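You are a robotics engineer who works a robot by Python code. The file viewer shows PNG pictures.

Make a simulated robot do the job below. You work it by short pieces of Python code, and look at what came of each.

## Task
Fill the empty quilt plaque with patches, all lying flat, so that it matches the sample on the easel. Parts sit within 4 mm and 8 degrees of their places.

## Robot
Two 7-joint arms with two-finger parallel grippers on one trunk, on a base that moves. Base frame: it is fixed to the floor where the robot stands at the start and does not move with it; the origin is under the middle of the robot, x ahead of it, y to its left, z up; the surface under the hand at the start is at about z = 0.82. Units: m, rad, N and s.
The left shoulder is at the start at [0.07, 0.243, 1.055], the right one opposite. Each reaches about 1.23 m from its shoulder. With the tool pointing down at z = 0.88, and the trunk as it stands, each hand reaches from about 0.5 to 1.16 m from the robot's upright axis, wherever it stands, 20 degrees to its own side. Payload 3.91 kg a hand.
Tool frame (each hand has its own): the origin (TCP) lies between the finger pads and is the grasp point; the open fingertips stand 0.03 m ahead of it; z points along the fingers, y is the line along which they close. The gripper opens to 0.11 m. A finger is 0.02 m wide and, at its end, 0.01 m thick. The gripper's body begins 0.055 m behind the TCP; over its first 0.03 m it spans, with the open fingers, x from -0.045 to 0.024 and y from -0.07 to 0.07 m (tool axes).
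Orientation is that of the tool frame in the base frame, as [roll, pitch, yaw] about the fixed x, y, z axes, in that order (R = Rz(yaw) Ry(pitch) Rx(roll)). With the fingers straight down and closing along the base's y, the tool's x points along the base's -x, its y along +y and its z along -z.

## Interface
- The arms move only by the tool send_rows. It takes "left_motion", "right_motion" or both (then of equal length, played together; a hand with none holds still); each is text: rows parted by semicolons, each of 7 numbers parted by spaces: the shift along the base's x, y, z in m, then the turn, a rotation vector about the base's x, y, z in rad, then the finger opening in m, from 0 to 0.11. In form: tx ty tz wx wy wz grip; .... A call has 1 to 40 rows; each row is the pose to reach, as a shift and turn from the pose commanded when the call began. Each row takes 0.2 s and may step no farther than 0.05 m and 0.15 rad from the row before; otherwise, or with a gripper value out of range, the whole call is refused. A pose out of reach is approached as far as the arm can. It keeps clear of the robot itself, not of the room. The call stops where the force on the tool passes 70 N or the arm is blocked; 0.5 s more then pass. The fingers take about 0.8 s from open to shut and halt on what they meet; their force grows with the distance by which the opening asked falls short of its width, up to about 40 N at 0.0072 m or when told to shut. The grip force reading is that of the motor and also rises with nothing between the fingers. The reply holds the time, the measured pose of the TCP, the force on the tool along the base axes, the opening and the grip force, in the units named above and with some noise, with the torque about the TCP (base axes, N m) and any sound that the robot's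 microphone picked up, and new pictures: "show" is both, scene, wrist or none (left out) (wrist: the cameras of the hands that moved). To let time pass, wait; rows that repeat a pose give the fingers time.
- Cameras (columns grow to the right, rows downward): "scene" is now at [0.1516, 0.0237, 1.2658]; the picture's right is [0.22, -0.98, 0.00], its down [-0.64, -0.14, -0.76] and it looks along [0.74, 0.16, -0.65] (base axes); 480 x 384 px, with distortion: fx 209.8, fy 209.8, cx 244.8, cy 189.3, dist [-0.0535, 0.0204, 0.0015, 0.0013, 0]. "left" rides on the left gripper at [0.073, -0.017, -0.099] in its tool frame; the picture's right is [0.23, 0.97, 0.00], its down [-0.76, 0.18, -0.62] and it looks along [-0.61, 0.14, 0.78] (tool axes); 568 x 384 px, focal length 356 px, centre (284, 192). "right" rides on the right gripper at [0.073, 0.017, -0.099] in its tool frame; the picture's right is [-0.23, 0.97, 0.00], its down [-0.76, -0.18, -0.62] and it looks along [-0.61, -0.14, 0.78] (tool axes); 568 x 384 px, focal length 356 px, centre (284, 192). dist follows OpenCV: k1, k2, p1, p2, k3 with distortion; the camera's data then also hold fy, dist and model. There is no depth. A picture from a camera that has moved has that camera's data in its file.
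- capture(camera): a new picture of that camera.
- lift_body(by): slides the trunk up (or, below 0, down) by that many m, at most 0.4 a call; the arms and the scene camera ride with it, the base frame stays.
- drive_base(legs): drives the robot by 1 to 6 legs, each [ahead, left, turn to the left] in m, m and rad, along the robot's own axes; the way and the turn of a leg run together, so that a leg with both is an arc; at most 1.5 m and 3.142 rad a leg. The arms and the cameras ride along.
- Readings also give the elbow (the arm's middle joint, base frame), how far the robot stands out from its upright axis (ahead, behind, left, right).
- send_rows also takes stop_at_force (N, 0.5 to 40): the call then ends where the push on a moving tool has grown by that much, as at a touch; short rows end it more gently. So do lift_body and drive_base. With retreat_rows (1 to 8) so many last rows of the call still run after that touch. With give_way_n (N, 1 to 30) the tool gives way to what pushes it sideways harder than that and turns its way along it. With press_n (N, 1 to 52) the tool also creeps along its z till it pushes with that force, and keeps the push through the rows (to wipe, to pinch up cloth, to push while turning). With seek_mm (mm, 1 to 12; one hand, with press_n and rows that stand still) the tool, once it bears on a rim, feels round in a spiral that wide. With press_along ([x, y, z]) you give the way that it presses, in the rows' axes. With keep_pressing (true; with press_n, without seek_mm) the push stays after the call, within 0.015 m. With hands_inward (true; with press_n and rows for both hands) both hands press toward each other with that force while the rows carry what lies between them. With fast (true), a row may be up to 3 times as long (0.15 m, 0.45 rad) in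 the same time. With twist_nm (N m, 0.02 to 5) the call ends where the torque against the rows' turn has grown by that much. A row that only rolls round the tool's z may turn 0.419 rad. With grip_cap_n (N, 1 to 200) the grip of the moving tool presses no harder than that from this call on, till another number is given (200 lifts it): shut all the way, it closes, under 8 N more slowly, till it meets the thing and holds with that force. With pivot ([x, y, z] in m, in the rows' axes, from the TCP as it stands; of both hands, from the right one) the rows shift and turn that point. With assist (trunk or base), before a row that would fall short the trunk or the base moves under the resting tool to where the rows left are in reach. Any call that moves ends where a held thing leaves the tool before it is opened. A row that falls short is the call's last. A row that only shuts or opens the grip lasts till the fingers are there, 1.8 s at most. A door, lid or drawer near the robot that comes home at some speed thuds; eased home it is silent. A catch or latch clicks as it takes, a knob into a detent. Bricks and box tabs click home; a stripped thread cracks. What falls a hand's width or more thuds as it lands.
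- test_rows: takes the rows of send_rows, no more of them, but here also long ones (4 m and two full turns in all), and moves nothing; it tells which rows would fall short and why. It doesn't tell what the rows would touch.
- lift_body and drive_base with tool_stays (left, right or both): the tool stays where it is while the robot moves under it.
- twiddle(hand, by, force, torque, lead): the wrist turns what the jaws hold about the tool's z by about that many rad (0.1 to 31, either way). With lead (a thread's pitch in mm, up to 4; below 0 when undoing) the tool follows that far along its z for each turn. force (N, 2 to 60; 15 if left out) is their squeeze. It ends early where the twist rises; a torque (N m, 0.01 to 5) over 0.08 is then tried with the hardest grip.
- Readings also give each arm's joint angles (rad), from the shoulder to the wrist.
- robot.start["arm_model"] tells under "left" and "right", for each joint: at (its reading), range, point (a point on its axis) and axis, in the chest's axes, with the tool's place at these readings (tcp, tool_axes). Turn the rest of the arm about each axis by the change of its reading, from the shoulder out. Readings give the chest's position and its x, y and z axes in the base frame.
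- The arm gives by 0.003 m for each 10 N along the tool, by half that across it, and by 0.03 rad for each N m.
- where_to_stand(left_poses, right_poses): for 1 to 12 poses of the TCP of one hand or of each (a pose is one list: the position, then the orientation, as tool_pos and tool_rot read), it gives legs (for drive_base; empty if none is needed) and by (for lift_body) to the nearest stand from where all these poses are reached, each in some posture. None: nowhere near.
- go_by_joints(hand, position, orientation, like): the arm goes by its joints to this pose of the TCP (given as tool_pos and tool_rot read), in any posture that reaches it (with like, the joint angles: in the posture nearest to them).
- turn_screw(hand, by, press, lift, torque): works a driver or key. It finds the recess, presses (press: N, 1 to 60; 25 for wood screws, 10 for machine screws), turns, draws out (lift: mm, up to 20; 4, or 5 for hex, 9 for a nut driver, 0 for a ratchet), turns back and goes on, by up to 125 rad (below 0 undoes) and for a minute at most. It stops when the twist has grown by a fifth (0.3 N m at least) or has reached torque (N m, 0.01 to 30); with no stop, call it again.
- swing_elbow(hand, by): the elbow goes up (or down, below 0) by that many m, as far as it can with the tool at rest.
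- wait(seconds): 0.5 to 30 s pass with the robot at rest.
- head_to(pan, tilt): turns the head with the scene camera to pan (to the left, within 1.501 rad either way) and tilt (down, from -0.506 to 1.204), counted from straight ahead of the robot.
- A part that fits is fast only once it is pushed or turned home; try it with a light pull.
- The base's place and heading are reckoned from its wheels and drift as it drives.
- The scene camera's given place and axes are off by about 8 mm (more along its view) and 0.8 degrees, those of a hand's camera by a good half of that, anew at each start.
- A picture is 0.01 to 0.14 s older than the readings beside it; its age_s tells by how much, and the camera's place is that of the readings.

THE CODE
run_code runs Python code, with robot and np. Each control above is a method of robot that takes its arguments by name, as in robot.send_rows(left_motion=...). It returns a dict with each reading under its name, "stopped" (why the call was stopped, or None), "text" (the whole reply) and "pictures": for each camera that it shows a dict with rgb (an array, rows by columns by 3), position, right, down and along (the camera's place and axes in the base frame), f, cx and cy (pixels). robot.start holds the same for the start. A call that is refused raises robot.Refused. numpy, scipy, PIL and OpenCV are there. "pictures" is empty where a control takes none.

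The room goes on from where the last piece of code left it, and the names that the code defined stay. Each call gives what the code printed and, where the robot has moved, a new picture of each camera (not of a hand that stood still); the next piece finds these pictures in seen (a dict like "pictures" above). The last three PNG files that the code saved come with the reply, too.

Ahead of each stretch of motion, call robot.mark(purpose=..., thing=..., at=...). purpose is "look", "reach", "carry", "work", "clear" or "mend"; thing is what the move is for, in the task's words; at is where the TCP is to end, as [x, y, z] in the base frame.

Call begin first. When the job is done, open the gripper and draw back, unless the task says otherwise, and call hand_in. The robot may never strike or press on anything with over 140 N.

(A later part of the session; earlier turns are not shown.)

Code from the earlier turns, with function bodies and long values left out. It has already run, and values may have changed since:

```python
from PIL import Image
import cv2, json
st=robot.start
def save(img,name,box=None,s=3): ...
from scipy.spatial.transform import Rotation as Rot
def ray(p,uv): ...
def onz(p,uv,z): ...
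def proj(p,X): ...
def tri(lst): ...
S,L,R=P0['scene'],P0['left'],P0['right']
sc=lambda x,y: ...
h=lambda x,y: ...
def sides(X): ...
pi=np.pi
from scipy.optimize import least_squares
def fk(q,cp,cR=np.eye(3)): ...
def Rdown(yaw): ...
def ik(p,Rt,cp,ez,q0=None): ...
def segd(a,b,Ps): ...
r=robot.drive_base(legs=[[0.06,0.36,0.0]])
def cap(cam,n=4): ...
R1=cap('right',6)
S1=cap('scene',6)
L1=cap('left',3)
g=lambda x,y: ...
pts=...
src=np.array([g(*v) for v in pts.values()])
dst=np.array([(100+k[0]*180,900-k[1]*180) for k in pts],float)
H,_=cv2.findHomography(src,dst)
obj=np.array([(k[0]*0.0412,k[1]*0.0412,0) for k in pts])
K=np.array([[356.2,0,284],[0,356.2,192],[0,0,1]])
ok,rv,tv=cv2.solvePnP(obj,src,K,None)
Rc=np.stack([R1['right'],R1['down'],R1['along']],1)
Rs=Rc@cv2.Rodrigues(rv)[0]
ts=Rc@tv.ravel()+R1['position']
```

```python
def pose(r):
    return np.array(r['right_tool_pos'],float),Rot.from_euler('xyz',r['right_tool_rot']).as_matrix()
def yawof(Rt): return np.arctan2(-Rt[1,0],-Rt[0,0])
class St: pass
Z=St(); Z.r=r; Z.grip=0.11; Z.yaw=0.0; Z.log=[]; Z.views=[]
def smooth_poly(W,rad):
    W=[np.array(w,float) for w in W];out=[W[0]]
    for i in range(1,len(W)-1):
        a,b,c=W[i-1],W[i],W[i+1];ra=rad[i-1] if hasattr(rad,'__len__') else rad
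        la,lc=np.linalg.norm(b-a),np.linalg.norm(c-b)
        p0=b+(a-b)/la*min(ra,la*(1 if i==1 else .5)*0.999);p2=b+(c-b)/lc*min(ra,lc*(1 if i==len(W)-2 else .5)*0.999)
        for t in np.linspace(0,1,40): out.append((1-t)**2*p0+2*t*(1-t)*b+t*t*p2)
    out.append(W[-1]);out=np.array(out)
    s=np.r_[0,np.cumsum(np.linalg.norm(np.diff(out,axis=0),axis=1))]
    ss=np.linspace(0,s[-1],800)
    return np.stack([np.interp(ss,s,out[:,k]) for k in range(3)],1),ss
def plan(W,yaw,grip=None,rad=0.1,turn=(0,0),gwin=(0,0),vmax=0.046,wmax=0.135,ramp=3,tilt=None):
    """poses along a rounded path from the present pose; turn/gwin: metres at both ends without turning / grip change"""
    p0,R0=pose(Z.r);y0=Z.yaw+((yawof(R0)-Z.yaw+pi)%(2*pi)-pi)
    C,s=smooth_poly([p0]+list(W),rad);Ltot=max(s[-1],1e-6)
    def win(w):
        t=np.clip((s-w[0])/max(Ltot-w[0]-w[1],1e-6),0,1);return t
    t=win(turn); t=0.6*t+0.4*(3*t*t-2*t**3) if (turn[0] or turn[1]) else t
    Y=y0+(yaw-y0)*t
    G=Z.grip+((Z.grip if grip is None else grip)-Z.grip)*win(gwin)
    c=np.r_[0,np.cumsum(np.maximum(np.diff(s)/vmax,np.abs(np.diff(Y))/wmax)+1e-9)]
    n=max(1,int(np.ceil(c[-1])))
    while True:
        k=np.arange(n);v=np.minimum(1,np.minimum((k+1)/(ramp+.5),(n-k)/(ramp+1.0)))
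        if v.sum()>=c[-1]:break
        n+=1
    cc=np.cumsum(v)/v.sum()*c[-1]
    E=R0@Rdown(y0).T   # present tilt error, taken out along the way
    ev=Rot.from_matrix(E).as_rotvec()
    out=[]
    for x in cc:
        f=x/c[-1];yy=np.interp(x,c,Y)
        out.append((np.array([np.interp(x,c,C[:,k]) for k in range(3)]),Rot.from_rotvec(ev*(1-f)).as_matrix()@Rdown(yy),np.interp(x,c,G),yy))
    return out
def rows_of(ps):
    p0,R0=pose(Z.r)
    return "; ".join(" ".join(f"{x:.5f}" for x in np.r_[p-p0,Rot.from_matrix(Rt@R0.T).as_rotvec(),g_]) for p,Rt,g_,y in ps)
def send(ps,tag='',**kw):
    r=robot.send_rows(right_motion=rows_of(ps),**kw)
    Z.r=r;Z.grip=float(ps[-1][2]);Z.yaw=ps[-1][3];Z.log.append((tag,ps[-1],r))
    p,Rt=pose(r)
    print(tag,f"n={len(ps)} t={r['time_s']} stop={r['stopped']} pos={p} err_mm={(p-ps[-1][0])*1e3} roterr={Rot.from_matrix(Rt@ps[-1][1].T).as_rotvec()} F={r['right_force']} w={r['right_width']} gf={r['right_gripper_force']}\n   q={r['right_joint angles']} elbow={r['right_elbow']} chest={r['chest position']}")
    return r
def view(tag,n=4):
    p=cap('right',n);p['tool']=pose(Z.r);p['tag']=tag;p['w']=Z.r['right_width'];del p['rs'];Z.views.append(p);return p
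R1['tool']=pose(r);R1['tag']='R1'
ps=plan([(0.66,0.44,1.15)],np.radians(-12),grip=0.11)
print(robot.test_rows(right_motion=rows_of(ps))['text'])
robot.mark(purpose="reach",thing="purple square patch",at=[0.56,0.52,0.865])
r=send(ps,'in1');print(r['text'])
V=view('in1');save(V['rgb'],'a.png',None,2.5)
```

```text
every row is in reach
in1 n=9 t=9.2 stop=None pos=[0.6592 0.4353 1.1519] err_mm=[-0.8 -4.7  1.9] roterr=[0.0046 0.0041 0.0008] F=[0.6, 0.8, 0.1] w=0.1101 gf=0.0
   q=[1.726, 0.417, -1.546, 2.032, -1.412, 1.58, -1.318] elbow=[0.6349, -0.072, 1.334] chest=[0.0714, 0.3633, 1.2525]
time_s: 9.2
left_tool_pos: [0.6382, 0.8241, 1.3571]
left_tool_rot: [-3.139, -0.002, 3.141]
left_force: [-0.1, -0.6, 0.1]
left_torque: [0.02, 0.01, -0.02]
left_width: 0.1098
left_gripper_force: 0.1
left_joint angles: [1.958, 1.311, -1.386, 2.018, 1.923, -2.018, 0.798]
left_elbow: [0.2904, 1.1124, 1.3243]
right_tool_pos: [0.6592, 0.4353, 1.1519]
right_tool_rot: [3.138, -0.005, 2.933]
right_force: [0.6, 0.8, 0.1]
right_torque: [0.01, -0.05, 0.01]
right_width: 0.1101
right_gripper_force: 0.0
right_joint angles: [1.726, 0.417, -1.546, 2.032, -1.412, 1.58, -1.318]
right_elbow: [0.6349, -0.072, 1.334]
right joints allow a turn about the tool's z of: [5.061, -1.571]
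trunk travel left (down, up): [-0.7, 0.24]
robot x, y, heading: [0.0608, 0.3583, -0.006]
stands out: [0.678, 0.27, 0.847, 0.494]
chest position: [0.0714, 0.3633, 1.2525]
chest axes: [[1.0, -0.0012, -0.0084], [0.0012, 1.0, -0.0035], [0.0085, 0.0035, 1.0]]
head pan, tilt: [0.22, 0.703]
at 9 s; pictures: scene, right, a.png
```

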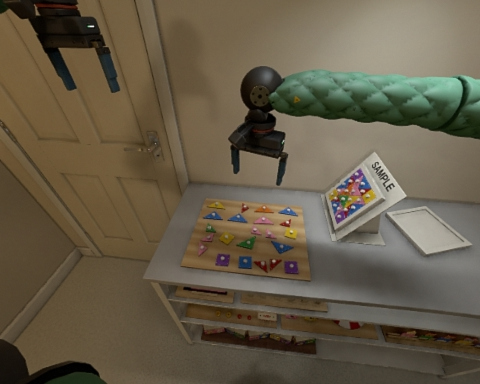

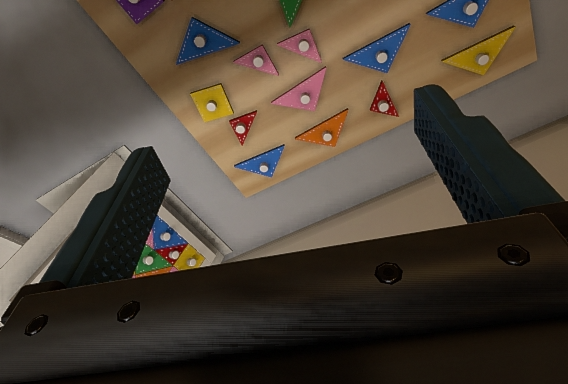

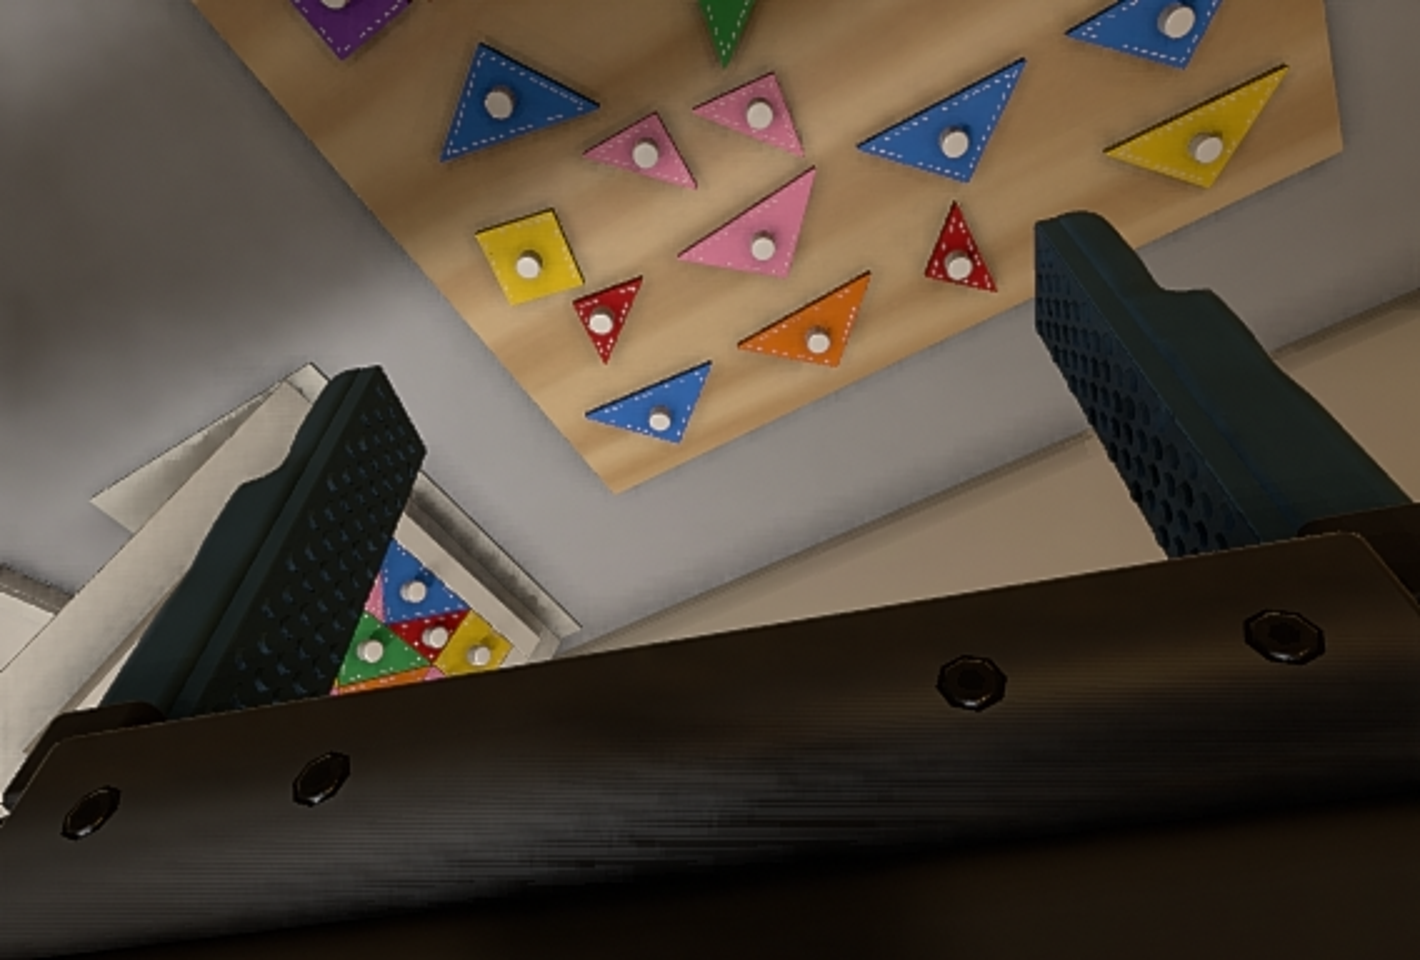

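```python
def camR(p): return np.stack([p['right'],p['down'],p['along']],1)
def mount(p,tool):
    t,Rt=tool;return Rt.T@(p['position']-t),Rt.T@camR(p)
for p,t in [(R,pose(st)),(R1,R1['tool']),(r['pictures']['right'],pose(r)),(V,V['tool']),(seen['right'],pose(r))]:
    a,b=mount(p,t);print(a*1e3,Rot.from_matrix(b).as_rotvec(),p['position'],p.get('sd'))
for i in range(4):
    q=robot.capture(camera='right')['pictures']['right'];print(repr(q['position'].tolist()),q['along'].tolist(),q['age_s'])
```

```text
Traceback (most recent call last):
  File "code9", line 5, in <module>
    for p,t in [(R,pose(st)),(R1,R1['tool']),(r['pictures']['right'],pose(r)),(V,V['tool']),(seen['right'],pose(r))]:
                                              ~~~~~~~~~~~~~^^^^^^^^^
KeyError: 'right'
at 9 s; pictures: none, as the robot has not moved
```

```python
for p,t in [(R,pose(st)),(R1,R1['tool']),(V,V['tool']),(seen['right'],pose(r))]:
    a,b=mount(p,t);print(a*1e3,Rot.from_matrix(b).as_rotvec(),p['position'],p.get('sd'))
for i in range(4):
    q=robot.capture(camera='right')['pictures']['right'];print(repr(q['position'].tolist()),q['along'].tolist(),q['age_s'])
```

```text
[ 71.3053  16.9144 -98.3558] [-0.4784 -0.6016  1.7228] [ 0.6657 -0.0407  1.2494] None
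[ 72.7246  15.7292 -98.8845] [-0.4782 -0.6022  1.7237] [0.7261 0.3187 1.4495] [0. 0. 0.]
[ 73.6033  17.3818 -98.1714] [-0.4792 -0.6048  1.7212] [0.5912 0.4671 1.2505] [0. 0. 0.]
[ 73.6033  17.3818 -98.1714] [-0.4792 -0.6048  1.7212] [0.5912 0.4671 1.2505] None
[0.5912, 0.4671, 1.2505] [0.5628, -0.2613, -0.7843] 0.118
[0.5912, 0.4671, 1.2505] [0.5628, -0.2613, -0.7843] 0.118
[0.5912, 0.4671, 1.2505] [0.5628, -0.2613, -0.7843] 0.118
[0.5912, 0.4671, 1.2505] [0.5628, -0.2613, -0.7843] 0.118
at 9 s; pictures: none, as the robot has not moved
```

```python
L2=cap('left',2);S2=cap('scene',1)
for p in (L,L1,L2): print(p['position'],Rot.from_matrix(camR(p)).as_rotvec())
for p in (S,S1,S2): print(p['position'],Rot.from_matrix(camR(p)).as_rotvec())
a=robot.capture(camera='right');b=robot.capture(camera='right')
print(np.std(a['pictures']['right']['rgb'].astype(float)-b['pictures']['right']['rgb']),a['taken'])
print(np.abs(L1['rgb'].astype(float)-L2['rgb']).mean())
g1=cv2.cvtColor(L1['rgb'],cv2.COLOR_RGB2GRAY).astype(np.float32)[:80,:180];g2=cv2.cvtColor(L2['rgb'],cv2.COLOR_RGB2GRAY).astype(np.float32)[:80,:180]
print(cv2.findTransformECC(g1,g2,np.eye(2,3,dtype=np.float32),cv2.MOTION_TRANSLATION))
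print(proj(L1,[0.82,0.64,0.83]),proj(L2,[0.82,0.64,0.83]))
```

```text
[0.5039 0.4482 1.2567] [1.6353 2.0629 0.7212]
[0.5667 0.8086 1.4558] [1.636  2.0613 0.715 ]
[0.5667 0.8086 1.4555] [1.6366 2.0632 0.7156]
[0.1516 0.0237 1.2658] [-1.8611  1.4909 -0.6832]
[0.2147 0.3839 1.4657] [-1.8614  1.4917 -0.6843]
[0.2141 0.3835 1.4644] [-1.8609  1.4918 -0.6846]
4.9535163718582815 
3.6559305922339593
(0.9393374134933076, array([[1.    , 0.    , 0.2277],
       [0.    , 1.    , 0.1407]], dtype=float32))
[[158.0318  62.4692]] [[157.3304  62.9177]]
at 9 s; pictures: none, as the robot has not moved
```

```python
ZT=0.830
SH={'sq':np.array([[1,1],[-1,1],[-1,-1],[1,-1]])*0.5,
    'sm':np.array([[2,0],[-1,3],[-1,-3]])*np.sqrt(.5)/3,     # apex along +x, origin at centroid, unit = cell
    'big':np.array([[2,0],[-1,3],[-1,-3]])/3.}
def R2(a): return np.array([[np.cos(a),-np.sin(a)],[np.sin(a),np.cos(a)]])
def fitpose(shape,X):
    M=SH[shape];X=X[:,:2];c=X.mean(0);best=None
    for o in (X,np.r_[X[:1],X[:0:-1]]):
        d=o-c;a=np.arctan2((M[:,0]*d[:,1]-M[:,1]*d[:,0]).sum(),(M*d).sum());s=((M@R2(a).T)*d).sum()/(M*M).sum()
        e=np.abs(s*M@R2(a).T-d).max()
        if best is None or e<best[-1]:best=(c[0],c[1],a,s,e)
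    return best
# corner clicks (apex first): left start picture, first approach picture, scene picture
cl=dict(y1=('sq',[(792,153),(859,202),(806,267),(740,221)]),G=('big',[(607,110),(725,146),(580,227)]),B1=('big',[(386,62),(459,180),(282,118)]),
 p1=('sm',[(504,215),(421,203),(502,291)]),p2=('sm',[(615,254),(535,234),(601,322)]),P=('big',[(530,397),(451,327),(603,338)]),
 p3=('sm',[(913,182),(995,190),(893,261)]),p4=('sm',[(949,118),(1021,46),(1005,177)]),gs=('sm',[(951,273),(875,265),(932,345)]),
 B2=('big',[(706,418),(643,345),(789,367)]),B3=('big',[(879,439),(823,370),(967,385)]),Y=('big',[(853,518),(803,456),(934,476)]),
 r1=('sm',[(636,461),(688,426),(680,502)]),O=('big',[(529,485),(456,422),(597,434)]),r2=('sm',[(331,303),(408,322),(327,367)]))
cv_=dict(B1=('big',[(482,45),(599,104),(440,162)]),p1=('sm',[(656,114),(583,155),(696,189)]),p2=('sm',[(773,74),(693,110),(804,157)]),P=('big',[(787,278),(678,257),(815,168)]),
 B2=('big',[(967,182),(858,148),(1025,59)]),Y=('big',[(1210,188),(1104,153),(1287,67)]),r1=('sm',[(924,274),(955,203),(997,292)]),O=('big',[(836,367),(738,346),(870,273)]),
 r2=('sm',[(573,302),(642,278),(605,364)]),y2=('sq',[(475,234),(552,210),(584,283),(511,305)]),B4=('big',[(680,443),(585,415),(711,362)]))
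PT={};dd=[]
for k,(s_,c) in cl.items(): PT[k]=dict(shape=s_,pose=np.array(fitpose(s_,onz(L,[h(*a) for a in c],ZT))[:3]))
for k,(s_,c) in cv_.items():
    f=fitpose(s_,onz(V,[h(*a) for a in c],ZT))
    if k in PT: dd.append(np.array(f[:3])-PT[k]['pose']);print(k,np.array(f),dd[-1])
    PT[k]=dict(shape=s_,pose=np.array(f[:3]))
dd=np.mean(dd,0)
for k in cl:
    if k not in cv_: PT[k]['pose']+=dd
s2=lambda x,y:(170+x/4.5-.5,140+y/4.5-.5)
ref={'G':[(369,493),(299,476),(386,434)],'B1':[(497,513),(555,484),(454,455)],'y1':[(250,414),(289,438),(261,471),(219,446)],'p4':[(168,491),(134,460),(127,523)]}
off=np.mean([PT[k]['pose'][:2]-onz(S1,[s2(*a) for a in c],ZT).mean(0)[:2] for k,c in ref.items()],0);print(off)
cs=dict(u1=('sq',[(213,513),(269,516),(262,569),(205,565)]),bs=('sq',[(311,521),(367,524),(365,580),(307,577)]),u2=('sq',[(515,545),(573,547),(577,604),(517,601)]),
 r3=('sm',[(432,543),(376,550),(437,597)]),r4=('sm',[(450,536),(502,539),(450,589)]))
for k,(s_,c) in cs.items(): PT[k]=dict(shape=s_,pose=np.array(fitpose(s_,onz(S1,[s2(*a) for a in c],ZT))[:3])+np.r_[off,0])
for k,v in PT.items():print(k,v['shape'],v['pose'][:2],round(np.degrees(v['pose'][2]),1))
```

```text
B1 [0.6577 0.3347 3.0195 0.04   0.0009] [-0.0047  0.0082  0.0113]
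p1 [0.7032 0.3815 2.4049 0.039  0.0002] [-0.0056  0.0063 -0.013 ]
p2 [0.7092 0.4356 2.3241 0.0393 0.0004] [-0.0053  0.005  -0.0076]
P [0.7628 0.4137 0.1587 0.0399 0.0005] [-0.008   0.006   0.0132]
B2 [0.7534 0.5125 0.0663 0.0396 0.0002] [-0.0084  0.0025  0.0008]
Y [0.805  0.6163 0.059  0.04   0.0006] [-0.0102 -0.0012  0.002 ]
r1 [ 0.8157  0.5003 -1.4583  0.0393  0.0008] [-0.0116  0.0028 -0.0131]
O [0.8231 0.4196 0.1246 0.0395 0.0004] [-0.0113  0.0057 -0.0025]
r2 [ 0.7692  0.324  -2.4323  0.0392  0.0002] [-0.0082  0.0088 -0.0154]
[-0.0015 -0.016 ]
y1 sq [0.651  0.5344] 157.9
G big [0.6455 0.4519] -138.5
B1 big [0.6577 0.3347] 173.0
p1 sm [0.7032 0.3815] 137.8
p2 sm [0.7092 0.4356] 133.2
P big [0.7628 0.4137] 9.1
p3 sm [0.6359 0.5987] -127.7
p4 sm [0.5868 0.6076] -72.6
gs sm [0.6798 0.609 ] 141.8
B2 big [0.7534 0.5125] 3.8
B3 big [0.7445 0.6163] 6.5
Y big [0.805  0.6163] 3.4
r1 sm [0.8157 0.5003] -83.6
O big [0.8231 0.4196] 7.1
r2 sm [0.7692 0.324 ] -139.4
y2 sq [0.7254 0.3049] 172.5
B4 big [0.8321 0.3222] 0.8
u1 sq [0.5634 0.5224] 9.3
bs sq [0.5722 0.4478] 9.6
u2 sq [0.5861 0.2965] 7.8
r3 sm [0.5742 0.3904] -28.4
r4 sm [0.5895 0.3536] 54.4
at 9 s; pictures: none, as the robot has not moved
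```

```python
MT0=np.array([0.0728,0.0168,-0.0987]);MR0=Rot.from_rotvec([-0.4786,-0.6029,1.7226]).as_matrix()
def ortho(M): u,_,vt=np.linalg.svd(M);return u@vt
def toolcam(p):
    Rt=ortho(camR(p))@MR0.T;return p['position']-Rt@MT0,Rt
Z.cp,Z.cR=toolcam(V);print(Z.cp,Rot.from_matrix(Z.cR@Rdown(Z.yaw).T).as_rotvec())
def plan(W,yaw,grip=None,rad=0.1,turn=(0,0),gwin=(0,0),vmax=0.046,wmax=0.135,ramp=3,tilt=(0,0),start=None):
    p0,R0,yy0,g0=(Z.cp,Z.cR,Z.yaw,Z.grip) if start is None else (start[0],start[1],start[3],start[2])
    y0=yy0+((yawof(R0)-yy0+pi)%(2*pi)-pi)
    C,s=smooth_poly([p0]+list(W),rad);Ltot=max(s[-1],1e-6)
    def win(w): return np.clip((s-w[0])/max(Ltot-w[0]-w[1],1e-6),0,1)
    t=win(turn); t=0.6*t+0.4*(3*t*t-2*t**3) if (turn[0] or turn[1]) else t
    Y=y0+(yaw-y0)*t
    G=g0+((g0 if grip is None else grip)-g0)*win(gwin)
    c=np.r_[0,np.cumsum(np.maximum(np.diff(s)/vmax,np.abs(np.diff(Y))/wmax)+1e-9)]
    n=max(1,int(np.ceil(c[-1])))
    while True:
        k=np.arange(n);v=np.minimum(1,np.minimum((k+1)/(ramp+.5),(n-k)/(ramp+1.0)))
        if v.sum()>=c[-1]:break
        n+=1
    cc=np.cumsum(v)/v.sum()*c[-1]
    ev=Rot.from_matrix(R0@Rdown(y0).T).as_rotvec();e1=np.r_[tilt,0.]
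    out=[]
    for x in cc:
        f=x/c[-1];yy=np.interp(x,c,Y)
        out.append((np.array([np.interp(x,c,C[:,k]) for k in range(3)]),Rot.from_rotvec(ev*(1-f)+e1*f).as_matrix()@Rdown(yy),np.interp(x,c,G),yy))
    return out
def rows_of(ps):
    return "; ".join(" ".join(f"{x:.5f}" for x in np.r_[p-Z.cp,Rot.from_matrix(Rt@Z.cR.T).as_rotvec(),g_]) for p,Rt,g_,y in ps)
def send(ps,tag='',**kw):
    r=robot.send_rows(right_motion=rows_of(ps),**kw)
    Z.r=r;Z.cp,Z.cR,Z.grip,Z.yaw=ps[-1];Z.log.append((tag,ps[-1],r))
    p,Rt=pose(r)
    print(tag,f"n={len(ps)} t={r['time_s']} stop={r['stopped']} pos={p} err_mm={np.round((p-Z.cp)*1e3,1)} F={r['right_force']} w={r['right_width']} gf={r['right_gripper_force']} q7={r['right_joint angles'][6]} elbow={r['right_elbow']}",[ (k,r[k]) for k in r if 'sound' in k or 'heard' in k])
    return r
def view(tag,n=5):
    p=cap('right',n);p['tool']=pose(Z.r);p['tag']=tag;p['w']=Z.r['right_width'];p['cmd']=(Z.cp.copy(),Z.cR.copy());p['q']=Z.r['right_joint angles'];del p['rs'];Z.views.append(p)
    t,Rt=toolcam(p);print('  cam-tool',t,'vs cmd mm',np.round((t-Z.cp)*1e3,2),'rot',Rot.from_matrix(Rt@Z.cR.T).as_rotvec())
    return p
V['cmd']=(Z.cp.copy(),Z.cR.copy())
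ps=plan([(0.585,0.505,1.02)],np.radians(-42),grip=0.09)
r=send(ps,'in2')
V2=view('in2');save(V2['rgb'],'a.png',None,2.5)
```

```text
[0.6587 0.4359 1.1515] [0.003  0.0029 0.0016]
in2 n=7 t=12.1 stop=None pos=[0.5858 0.5082 1.0192] err_mm=[ 0.8  3.2 -0.8] F=[-1.1, 0.6, -0.1] w=0.0903 gf=0.1 q7=-0.586 elbow=[0.6645, 0.0122, 1.2707] []
  cam-tool [0.5851 0.5082 1.0207] vs cmd mm [0.09 3.2  0.73] rot [-0.0041  0.0027 -0.0001]
at 12 s; pictures: scene, right, a.png
```

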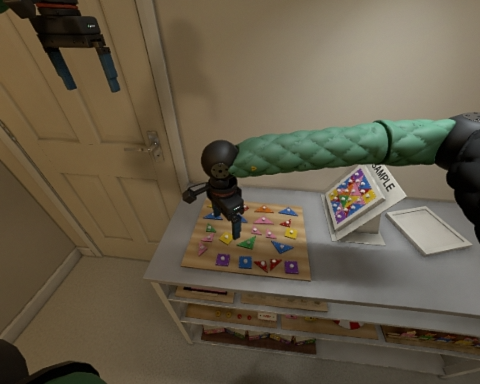

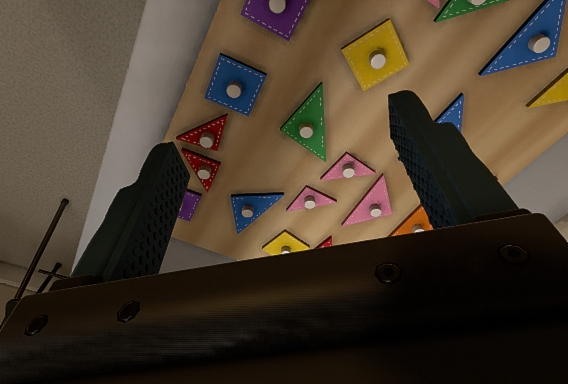

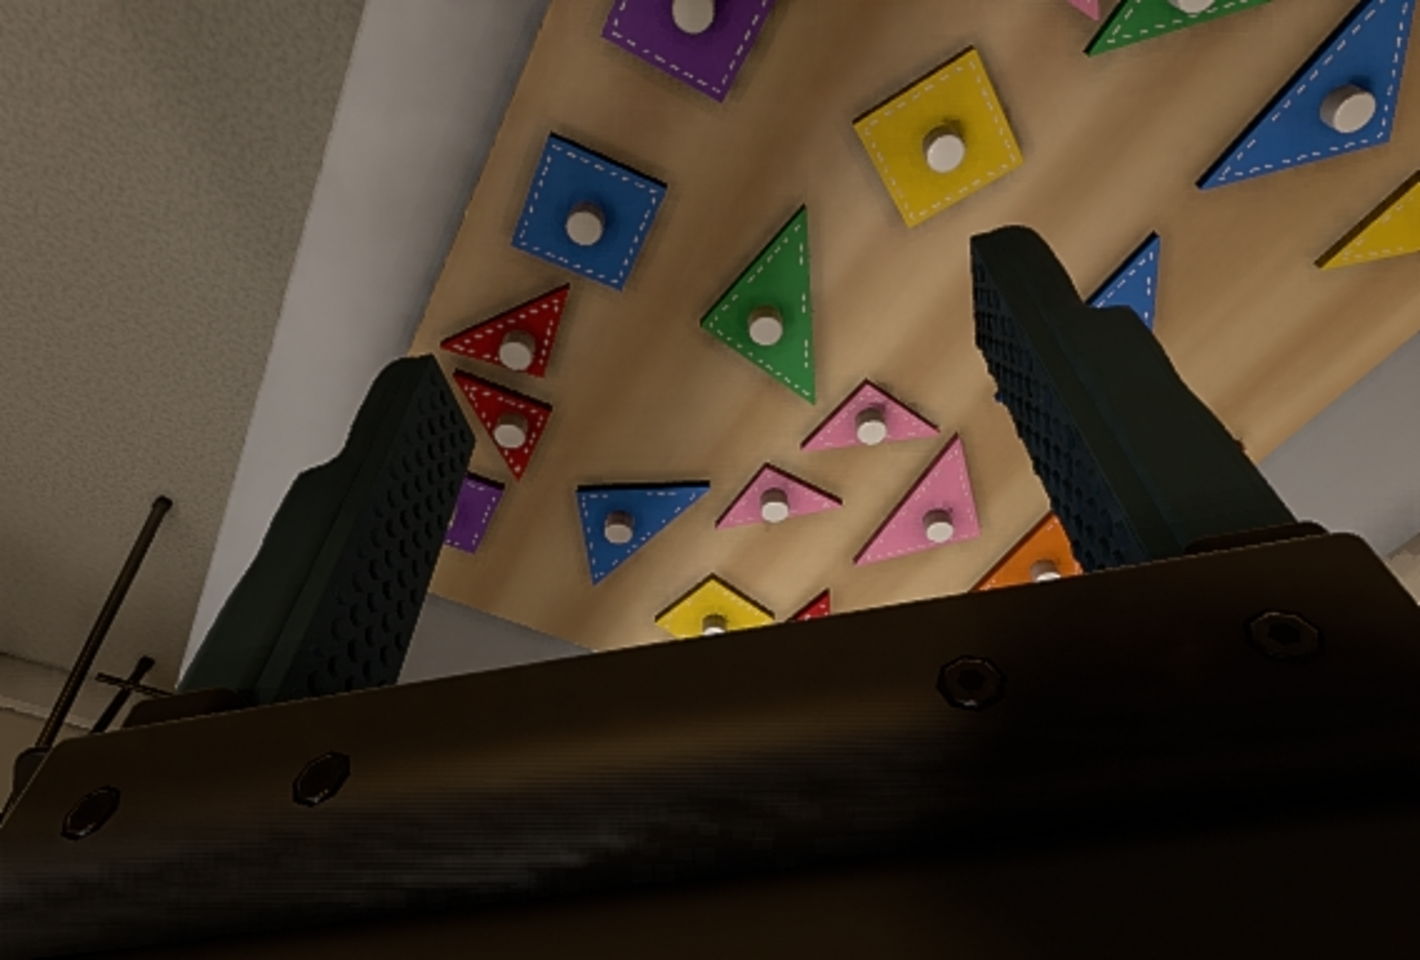

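```python
save(V2['rgb'],'a.png',(270,0,420,130),8)
from scipy.ndimage import map_coordinates
for (x0,y0,x1,y1) in [(355,20,367,38),(392,20,404,14),(352,75,344,80)]:
    t=np.linspace(-0.3,1,16);print(np.stack([map_coordinates(V2['rgb'][...,c].astype(float),[y0+(y1-y0)*t,x0+(x1-x0)*t],order=1) for c in range(3)]).round())
```

```text
[[105. 106. 108. 110. 110. 111. 111. 110. 109. 106.  97.  96.  48. 138. 139. 148.]
 [ 78.  81.  82.  84.  85.  85.  86.  85.  86.  84.  77.  77.  28. 109. 109. 118.]
 [ 50.  52.  54.  57.  57.  57.  58.  58.  59.  59.  55.  58.   3.  33.  30.  43.]]
[[155. 154. 123. 100. 104. 114. 120. 125. 132. 135. 137. 137. 137. 138. 136. 135.]
 [120. 122.  96.  78.  83.  92.  96. 100. 106. 109. 109. 109. 108. 109. 107. 105.]
 [ 20.  31.  34.  41.  56.  65.  68.  71.  75.  77.  77.  77.  76.  77.  75.  74.]]
[[146. 132. 118. 118. 121. 124. 126. 128. 130. 134. 137. 138. 139. 140. 141. 142.]
 [118. 106.  95.  97. 100. 102. 103. 105. 107. 109. 112. 113. 113. 114. 115. 115.]
 [ 44.  52.  60.  70.  74.  76.  76.  77.  78.  80.  81.  82.  82.  83.  83.  83.]]
at 12 s; pictures: a.png
```

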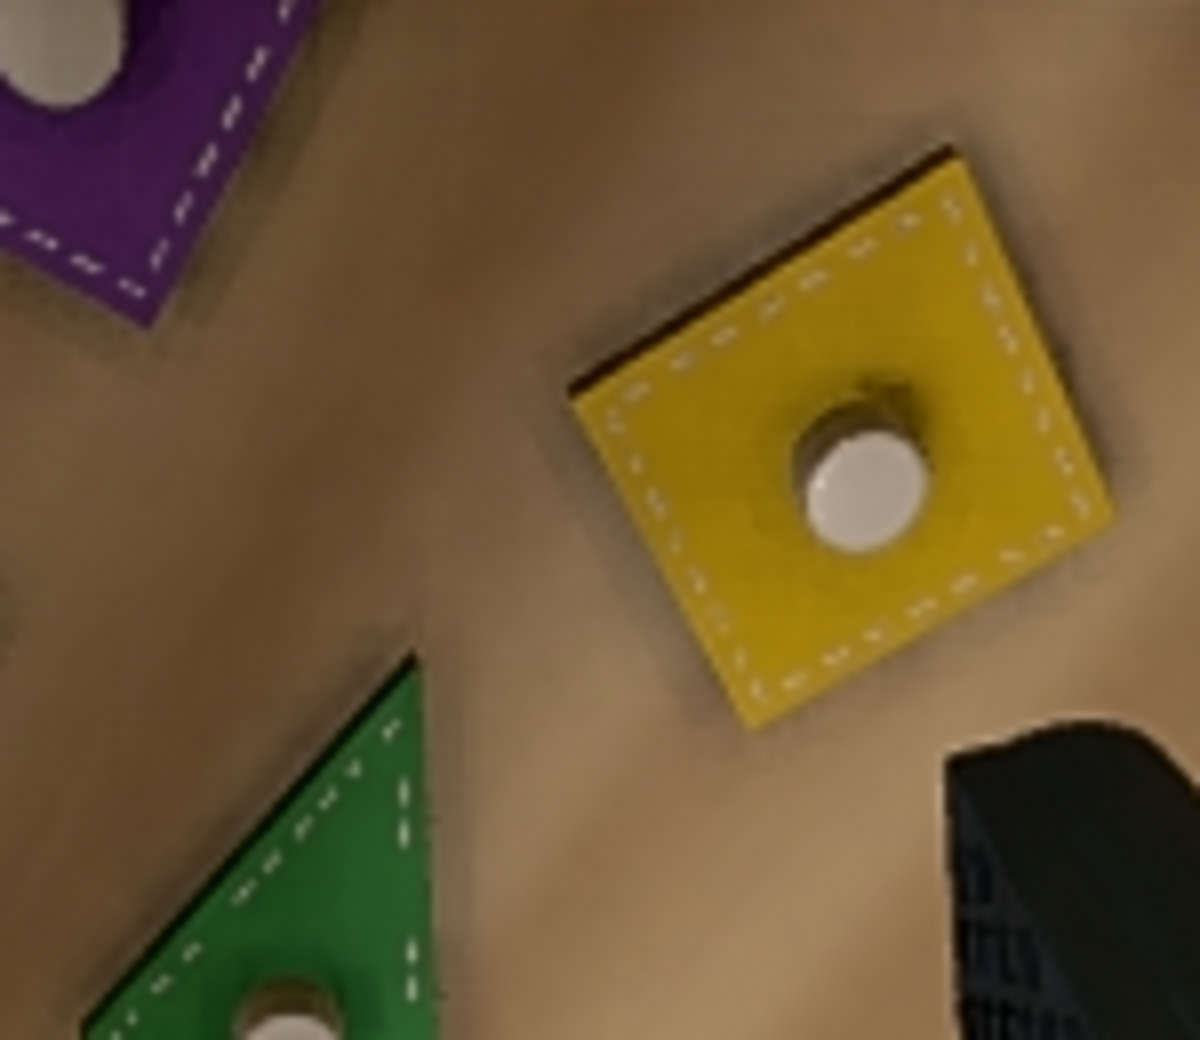

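```python
from scipy.special import erf
CAL=dict(dt=np.zeros(3),dr=np.zeros(3),f=356.2)
def mnt(cal=None):
    cal=cal or CAL;return MT0+cal['dt'],MR0@Rot.from_rotvec(cal['dr']).as_matrix()
def mkcam(t,Rt,cal=None):
    cal=cal or CAL;mt,mr=mnt(cal);Rc=Rt@mr
    return dict(position=t+Rt@mt,right=Rc[:,0],down=Rc[:,1],along=Rc[:,2],f=cal['f'],cx=283.5,cy=191.5)
def vcam(v,cal=None,d=None):
    t,Rt=toolcam(v);d=v.get('d',np.zeros(6)) if d is None else d
    return mkcam(t+d[:3],Rot.from_rotvec(d[3:]).as_matrix()@Rt,cal)
TC=lambda cal=None:mkcam(np.zeros(3),np.eye(3),cal)
for w,obs in [(0.11,[(380,366),(427,451),(1037,222),(1037,330)]),(0.09,[(432,354),(475,440),(972,238),(975,342)])]:
    X=np.array([[.01,-w/2,.03],[-.01,-w/2,.03],[.01,w/2,.03],[-.01,w/2,.03]]);print(proj(TC(),X)-np.array([h(*a) for a in obs]))
def finger_pts(w,s):
    o=[]
    for z,th,hw in [(0.0305,0.0105,0.0103),(0.0,0.016,0.0105),(-0.004,0.021,0.011),(-0.06,0.024,0.012)]:
        o.append([[x,s*(w/2+y),z] for x in(-hw,hw) for y in(-0.0005,th)])
    return np.array(o)
def gripmask(w,m=2):
    M=np.zeros((384,568),np.uint8)
    cv2.fillPoly(M,[np.array([(0,300),(12,285),(60,278),(520,205),(568,198),(568,384),(0,384)],np.int32)],1)
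    for s in(-1,1):
        F=finger_pts(w,s)
        for i in range(len(F)-1):
            cv2.fillConvexPoly(M,cv2.convexHull(np.round(proj(TC(),F[i:i+2].reshape(-1,3))).astype(np.int32)),1)
    return cv2.dilate(M,np.ones((2*m+1,2*m+1),np.uint8))>0
im=V2['rgb'].copy();M=gripmask(0.09,0);im[M]=im[M]//2+np.array([80,0,0],np.uint8);save(im,'a.png',None,2.5)
```

```text
[[-1.2341 -1.5659]
 [ 0.0288  1.6785]
 [ 6.6143 -1.4383]
 [ 6.2289  1.3814]]
[[ 0.2133 -1.4901]
 [ 1.5611  2.0433]
 [ 5.4305 -2.0658]
 [ 6.0961  1.4342]]
at 12 s; pictures: a.png
```

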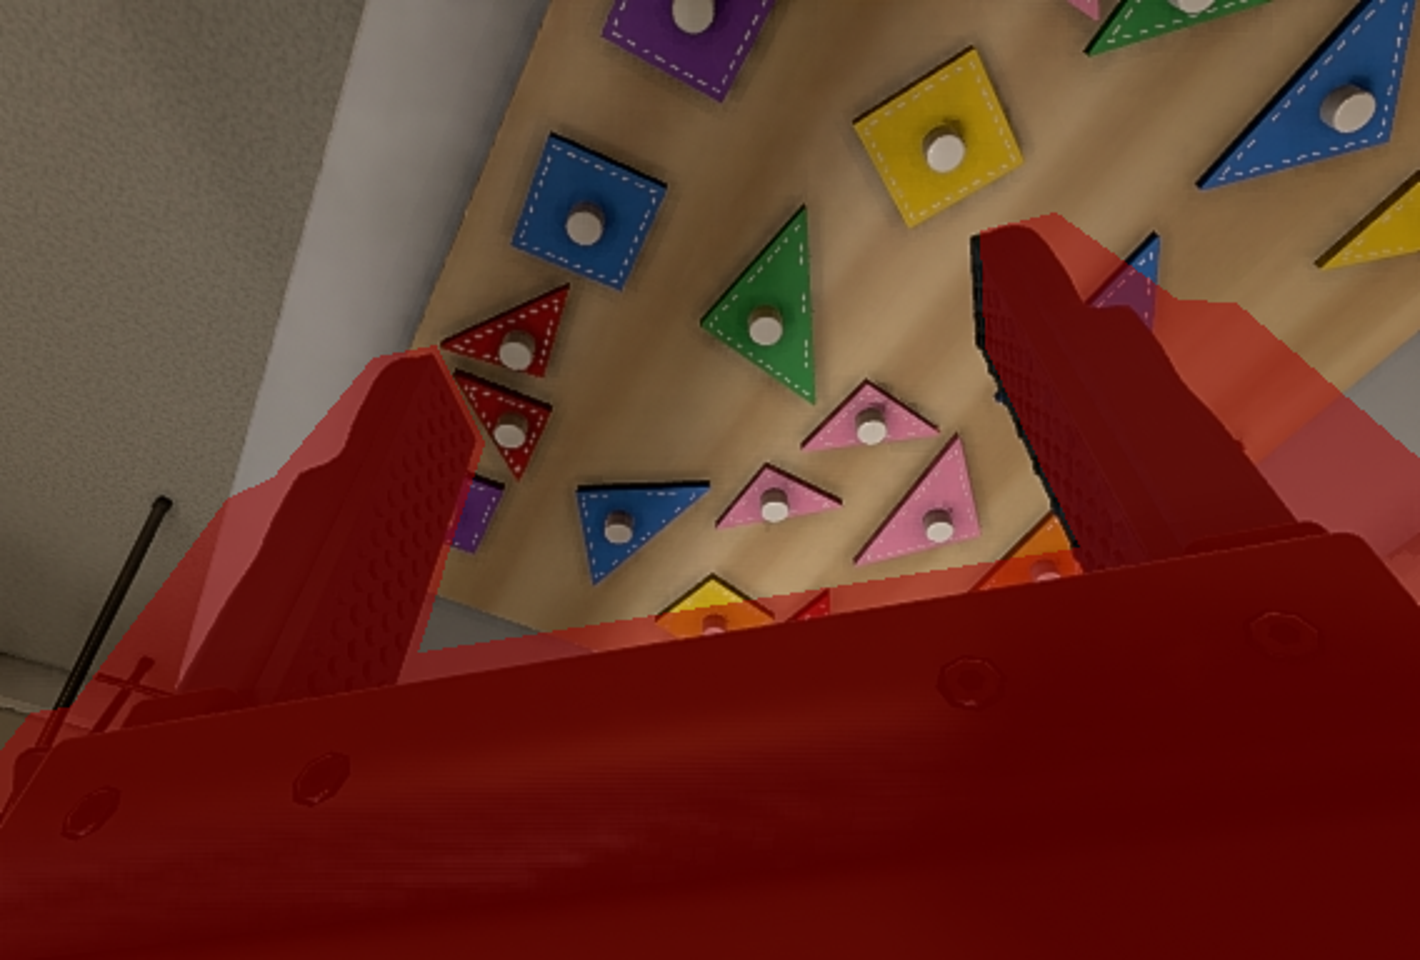

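```python
GEO=dict(sq=0.0400,sm=0.0393,big=0.0398,th=0.004,z=0.830,kr=0.006,kh=0.012)
COL={'y':'yellow','Y':'yellow','G':'green','g':'green','B':'blue','b':'blue','p':'pink','P':'pink','r':'red','O':'orange','u':'purple'}
def ycc(img):
    f=img.astype(np.float32);y=f@np.array([.299,.587,.114],np.float32)
    return np.stack([y,(f[...,2]-y)*.564,(f[...,0]-y)*.713],-1)
def verts(shape,ps,z,geo=None):
    geo=geo or GEO;M=SH[shape]*geo[shape]@R2(ps[2]).T+ps[:2]
    return np.c_[M,np.full(len(M),z)]
def knobmask(M,cam,c,up=np.array([0,0,1.]),m=0.0007):
    a=np.linspace(0,2*pi,20,endpoint=False);e1=np.cross(up,[0.3,1,0.1]);e1/=np.linalg.norm(e1);e2=np.cross(up,e1)
    ring=c+(GEO['kr']+m)*(np.outer(np.cos(a),e1)+np.outer(np.sin(a),e2))
    X=np.r_[ring,ring+up*(GEO['kh']+m)]
    if ((X-cam['position'])@cam['along']).min()<0.02:return
    cv2.fillConvexPoly(M,cv2.convexHull(np.round(np.clip(proj(cam,X),-3000,3000)).astype(np.int32)),1)
def samp(I,uv):
    return cv2.remap(I,uv[...,0].astype(np.float32),uv[...,1].astype(np.float32),cv2.INTER_CUBIC,borderMode=cv2.BORDER_REPLICATE)
def okpix(M,uv):
    u=np.round(uv[...,0]).astype(int);v=np.round(uv[...,1]).astype(int)
    ins=(u>=1)&(u<567)&(v>=1)&(v<383)
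    return ins&~M[np.clip(v,0,383),np.clip(u,0,567)]
def step(t,s): return .5*(1+erf(t/(s*np.sqrt(2))))
def edge_obs(v,cam,X,M,rng=2.0,th=None,seglen=12,endgap=0.003,edges=None,rin=0.0013,rout=3.0):
    """sub-pixel points on the top edges of polygon X (counter-clockwise from above)"""
    th=GEO['th'] if th is None else th
    if 'ycc' not in v:v['ycc']=ycc(v['rgb'])
    I=v['ycc'];out=[];n=len(X)
    if ((X-cam['position'])@cam['along']).min()<0.03:return out
    up=np.cross(X[1]-X[0],X[2]-X[1]);up/=np.linalg.norm(up)
    for i in (range(n) if edges is None else edges):
        A,B=X[i],X[(i+1)%n];Ln=np.linalg.norm(B-A);e=(B-A)/Ln;no=np.cross(e,up)
        a,b=proj(cam,[A,B]);lp=np.linalg.norm(b-a);d=(b-a)/lp;nn=np.array([d[1],-d[0]])
        if (proj(cam,(A+B)/2+no*1e-3)[0]-proj(cam,(A+B)/2)[0])@nn<0:nn=-nn
        if lp>1500:continue
        s=np.linspace(endgap/Ln,1-endgap/Ln,max(int(lp),4));Pw=A+s[:,None]*(B-A);c=proj(cam,Pw)
        ppm=(proj(cam,Pw+no*1e-3)-c)@nn*1e3;wd=np.maximum((proj(cam,Pw-up*th)-c)@nn,0)
        rinp=np.maximum(ppm*rin,1.8)
        ok=okpix(M,c)&okpix(M,c-nn*(rinp[:,None]+.5))&okpix(M,c+nn*(wd[:,None]+rout+.5))
        idx=np.where(ok)[0]
        if len(idx)<5:continue
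        runs=np.split(idx,np.where(np.diff(idx)>1)[0]+1)
        for run in runs:
            if len(run)<5:continue
            for sg in np.array_split(run,max(1,int(round(len(run)/seglen)))):
                w=wd[sg].mean();ri=rinp[sg].mean()
                t=np.arange(-ri-rng,w+rout+rng+.01,.25)
                prof=samp(I,c[sg][:,None,:]+t[None,:,None]*nn);prof=.5*(prof.mean(0)+np.median(prof,0))
                t0s=np.arange(-rng,rng+.01,.1);cost=[]
                for t0 in t0s:
                    tt=t-t0;W=np.sqrt(np.clip((tt+ri)*2+.5,0,1)*np.clip((w+rout-tt)*2+.5,0,1));cs=0;tot=0
                    for ch,sg_,wt in((0,.5,1.),(1,1.2,.8),(2,1.2,.8)):
                        s1=step(tt,sg_);s2_=step(tt-w,sg_)
                        if w>2.5 and ch==0: Bm=np.stack([1-s1,s1-s2_,s2_],1)
                        else: Bm=np.stack([1-s1+.25*(s1-s2_),s2_],1)
                        Bw=Bm*W[:,None];y=prof[:,ch]*W
                        co=np.linalg.solve(Bw.T@Bw+1e-6*np.eye(Bm.shape[1]),Bw.T@y)
                        cs+=wt*((Bw@co-y)**2).sum();mu=(y*W).sum()/(W*W).sum();tot+=wt*((y-mu*W)**2).sum()
                    cost.append((cs/(W*W).sum(),tot/(W*W).sum()))
                cost=np.array(cost);sc_=(cost[:,0]+2)/(cost[:,1]+4);k=sc_.argmin()
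                if k==0 or k==len(t0s)-1 or sc_[k]>0.35:continue
                den=sc_[k-1]-2*sc_[k]+sc_[k+1];t0=t0s[k]+.05*(sc_[k-1]-sc_[k+1])/max(den,1e-9)
                out.append((i,c[sg].mean(0)+nn*t0,min(1,np.sqrt(len(sg)/10)),nn,w,sc_[k]))
    return out
def edge_res(cam,X,obs):
    if not obs:return np.zeros(0)
    U=proj(cam,X);i=np.array([o[0] for o in obs]);a=U[i];b=U[(i+1)%len(X)];d=b-a;d/=np.linalg.norm(d,axis=1,keepdims=True)
    nn=np.stack([d[:,1],-d[:,0]],1);nn*=np.sign((nn*np.array([o[3] for o in obs])).sum(1))[:,None]
    return ((np.array([o[1] for o in obs])-a)*nn).sum(1)*np.array([o[2] for o in obs])
def chroma(img):
    f=cv2.GaussianBlur(img.astype(np.float32),(0,0),0.7)+4;return f/f.sum(-1,keepdims=True)
for k in ['y2','G','B1','P','r2','O','u2']:
    vv=V2 if k=='G' else V
    X=verts(PT[k]['shape'],PT[k]['pose'],ZT);uv=proj(vcam(vv),X.mean(0)*.45+X*.55).round().astype(int)
    print(k,[chroma(vv['rgb'])[y,x].round(2) for x,y in uv if 0<=y<384])
print(chroma(V['rgb'])[90,180],chroma(V['rgb'])[90,420],chroma(V2['rgb'])[60,300],chroma(V2['rgb'])[25,280])
```

```text
y2 [array([0.51, 0.42, 0.07], dtype=float32), array([0.5 , 0.41, 0.09], dtype=float32), array([0.51, 0.42, 0.07], dtype=float32), array([0.52, 0.42, 0.07], dtype=float32)]
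G [array([0.23, 0.54, 0.22], dtype=float32), array([0.24, 0.51, 0.25], dtype=float32), array([0.25, 0.52, 0.23], dtype=float32)]
B1 [array([0.14, 0.33, 0.54], dtype=float32), array([0.14, 0.32, 0.53], dtype=float32), array([0.14, 0.33, 0.53], dtype=float32)]
P [array([0.43, 0.27, 0.3 ], dtype=float32), array([0.44, 0.26, 0.3 ], dtype=float32), array([0.44, 0.26, 0.3 ], dtype=float32)]
r2 [array([0.58, 0.22, 0.21], dtype=float32), array([0.7 , 0.15, 0.15], dtype=float32), array([0.6 , 0.21, 0.2 ], dtype=float32)]
O [array([0.42, 0.32, 0.26], dtype=float32), array([0.59, 0.31, 0.1 ], dtype=float32), array([0.58, 0.31, 0.11], dtype=float32)]
u2 [array([0.39, 0.18, 0.44], dtype=float32)]
[0.4212 0.3417 0.2371] [0.3146 0.3585 0.3268] [0.4498 0.3377 0.2124] [0.391  0.1742 0.4349]
at 12 s; pictures: none, as the robot has not moved
```

```python
REF=dict(yellow=(.52,.41,.07),green=(.22,.56,.22),blue=(.14,.33,.53),pink=(.44,.26,.30),red=(.74,.13,.13),orange=(.61,.31,.08),purple=(.39,.175,.435),wood=(.43,.34,.23),white=(.36,.335,.305))
def classes(v):
    if 'cls' not in v:
        c=chroma(v['rgb']);D=np.stack([np.linalg.norm(c-np.array(r_),axis=-1) for r_ in REF.values()],-1)
        E=np.exp(-(D-D.min(-1,keepdims=True))/0.012);E/=E.sum(-1,keepdims=True);v['cls']={k:np.ascontiguousarray(E[...,i]).astype(np.float32) for i,k in enumerate(REF)}
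    return v['cls']
def coarse(v,cam,k,ps,z,M,rxy=0.008,rth=0.2):
    shape=PT[k]['shape'];Pm=classes(v)[COL[k[0]]];Q=SH[shape]*GEO[shape];pin=[];pout=[]
    for i in range(len(Q)):
        A,B=Q[i],Q[(i+1)%len(Q)];Ln=np.linalg.norm(B-A);e=(B-A)/Ln;no=np.array([e[1],-e[0]])
        for s in np.arange(0.005,Ln-0.004,0.004):
            for d in(0.001,0.0035):pin.append(A+e*s-no*d);pout.append(A+e*s+no*(d+.0005))
    pts=np.r_[pin,pout];sg=np.r_[np.ones(len(pin)),-np.ones(len(pout))];ps=np.array(ps,float)
    for (a,b) in[(rxy,rth),(rxy/4,rth/3)]:
        gx=np.linspace(-a,a,13);D=np.stack(np.meshgrid(gx,gx),-1).reshape(-1,2);best=None
        for dt in np.linspace(-b,b,9):
            Xy=(pts@R2(ps[2]+dt).T+ps[:2])[None]+D[:,None]
            uv=proj(cam,np.c_[Xy.reshape(-1,2),np.full(Xy.shape[0]*Xy.shape[1],z)]).reshape(len(D),-1,2);ok=okpix(M,uv)
            val=cv2.remap(Pm,uv[...,0].astype(np.float32),uv[...,1].astype(np.float32),cv2.INTER_LINEAR)
            sc_=((val-.5)*sg*ok).sum(1)/len(pts)-1e-3*np.linalg.norm(D,axis=1)/a;j=sc_.argmax()
            if best is None or sc_[j]>best[0]:best=(sc_[j],ps+np.r_[D[j],dt],ok[j].mean())
        ps=best[1]
    return best
def fitpatch(v,cam,k,ps,z,M,do_coarse=True,**kw):
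    shape=PT[k]['shape'];ps=np.array(ps,float)
    if do_coarse:
        sc_,ps,vis=coarse(v,cam,k,ps,z,M,**kw)
        if vis<0.25 or sc_/max(vis,1e-3)<0.2:return None
    M2=M.astype(np.uint8);knobmask(M2,cam,np.r_[ps[:2],z]);M2=M2>0
    for rng in(2.5,1.2):
        obs=edge_obs(v,cam,verts(shape,ps,z),M2,rng)
        if len(obs)<4 or len({o[0] for o in obs})<2:return None
        p0=ps.copy();s=least_squares(lambda x:np.r_[edge_res(cam,verts(shape,x,z),obs),(x-p0)*[30,30,1]],ps,loss='soft_l1',f_scale=.3,x_scale=[1e-3,1e-3,.03]);ps=s.x
    return dict(pose=ps,obs=obs,rms=np.sqrt(np.mean(edge_res(cam,verts(shape,ps,z),obs)**2)))
def board_obs(v,keys=None,**kw):
    cam=vcam(v);M=gripmask(v['w'],4);o={}
    for k in (keys or PT):
        if PT[k].get('gone'):continue
        X=verts(PT[k]['shape'],PT[k]['pose'],GEO['z'])
        if ((X-cam['position'])@cam['along']).min()<0.04:continue
        if not okpix(M,proj(cam,np.r_[X,X.mean(0)[None]])).sum()>=2:continue
        f=fitpatch(v,cam,k,PT[k]['pose'],GEO['z'],M,**kw)
        if f:o[k]=f
    v['bo']=o;return o
def draw(v,items,name,box=None,s=2.5,cam=None):
    im=cv2.resize(v['rgb'],None,fx=s,fy=s,interpolation=cv2.INTER_CUBIC);cam=cam or vcam(v)
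    im=np.clip(255*(im/255.)**0.75,0,255).astype(np.uint8)
    for X,obs,col in items:
        if X is not None and ((X-cam['position'])@cam['along']).min()>0.02:
            cv2.polylines(im,[np.round(((proj(cam,X)+.5)*s-.5)*16).astype(np.int32)],True,col,1,cv2.LINE_AA,4)
        for o in obs or []:cv2.circle(im,tuple(int(x) for x in np.round((o[1]+.5)*s-.5)),2,(0,255,255),-1)
    if box:im=im[int(box[1]*s):int(box[3]*s),int(box[0]*s):int(box[2]*s)]
    Image.fromarray(im).save(name)
import time
t0=time.time()
for v,nm in((V,'a.png'),(V2,'b.png')):
    o=board_obs(v,rxy=0.012)
    for k,f in o.items():print(k,f['pose'],(f['pose']-PT[k]['pose'])*[1e3,1e3,57.3],len(f['obs']),round(f['rms'],2))
    draw(v,[(verts(PT[k]['shape'],f['pose'],GEO['z']),f['obs'],(255,255,255)) for k,f in o.items()],nm)
print(time.time()-t0)
```

```text
B1 [0.6588 0.3342 3.0102] [ 1.0829 -0.5307 -0.5293] 14 0.63
p1 [0.7039 0.382  2.4232] [0.6534 0.4357 1.0488] 8 0.38
p2 [0.7098 0.4379 2.3437] [0.5592 2.2542 1.1211] 7 0.6
P [0.7637 0.4138 0.1608] [0.8815 0.0361 0.1204] 13 0.17
B2 [0.7546 0.5128 0.0601] [ 1.2555  0.382  -0.3567] 14 0.47
B3 [0.7459 0.6115 0.094 ] [ 1.3936 -4.8358 -1.098 ] 8 0.36
Y [0.8058 0.6171 0.0582] [ 0.8694  0.778  -0.043 ] 15 0.22
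r1 [ 0.8174  0.5014 -1.448 ] [1.7483 1.0612 0.5915] 8 0.27
O [0.8247 0.4193 0.1311] [ 1.5815 -0.2634  0.372 ] 10 0.44
y2 [0.7265 0.3051 3.0045] [ 1.0624  0.1325 -0.3645] 11 0.27
B4 [0.8341 0.3221 0.0125] [ 1.9406 -0.168  -0.0715] 10 0.28
y1 [0.6552 0.5342 2.7589] [ 4.2175 -0.2108  0.1933] 17 0.44
G [ 0.6498  0.4542 -2.4205] [ 4.2905  2.3051 -0.1653] 16 0.46
B1 [0.6579 0.3383 3.0066] [ 0.1988  3.6257 -0.7365] 12 0.33
p1 [0.703  0.3854 2.4181] [-0.2265  3.8939  0.7596] 8 0.26
p2 [0.7091 0.4388 2.3359] [-0.1387  3.225   0.676 ] 10 0.26
P [0.762  0.4173 0.1581] [-0.7721  3.5906 -0.0357] 11 0.06
B3 [0.7448 0.6133 0.1043] [ 0.3416 -3.0469 -0.5073] 18 0.51
u1 [0.5688 0.5217 0.1217] [ 5.4177 -0.7081 -2.3329] 8 0.07
bs [0.5752 0.4484 0.166 ] [ 2.9915  0.5571 -0.0509] 16 0.56
r3 [ 0.577   0.3932 -0.5203] [ 2.7905  2.7827 -1.4029] 9 0.4
r4 [0.5925 0.3565 0.9185] [ 3.0069  2.9738 -1.7817] 6 0.22
13.840041399002075
at 12 s; pictures: a.png, b.png
```

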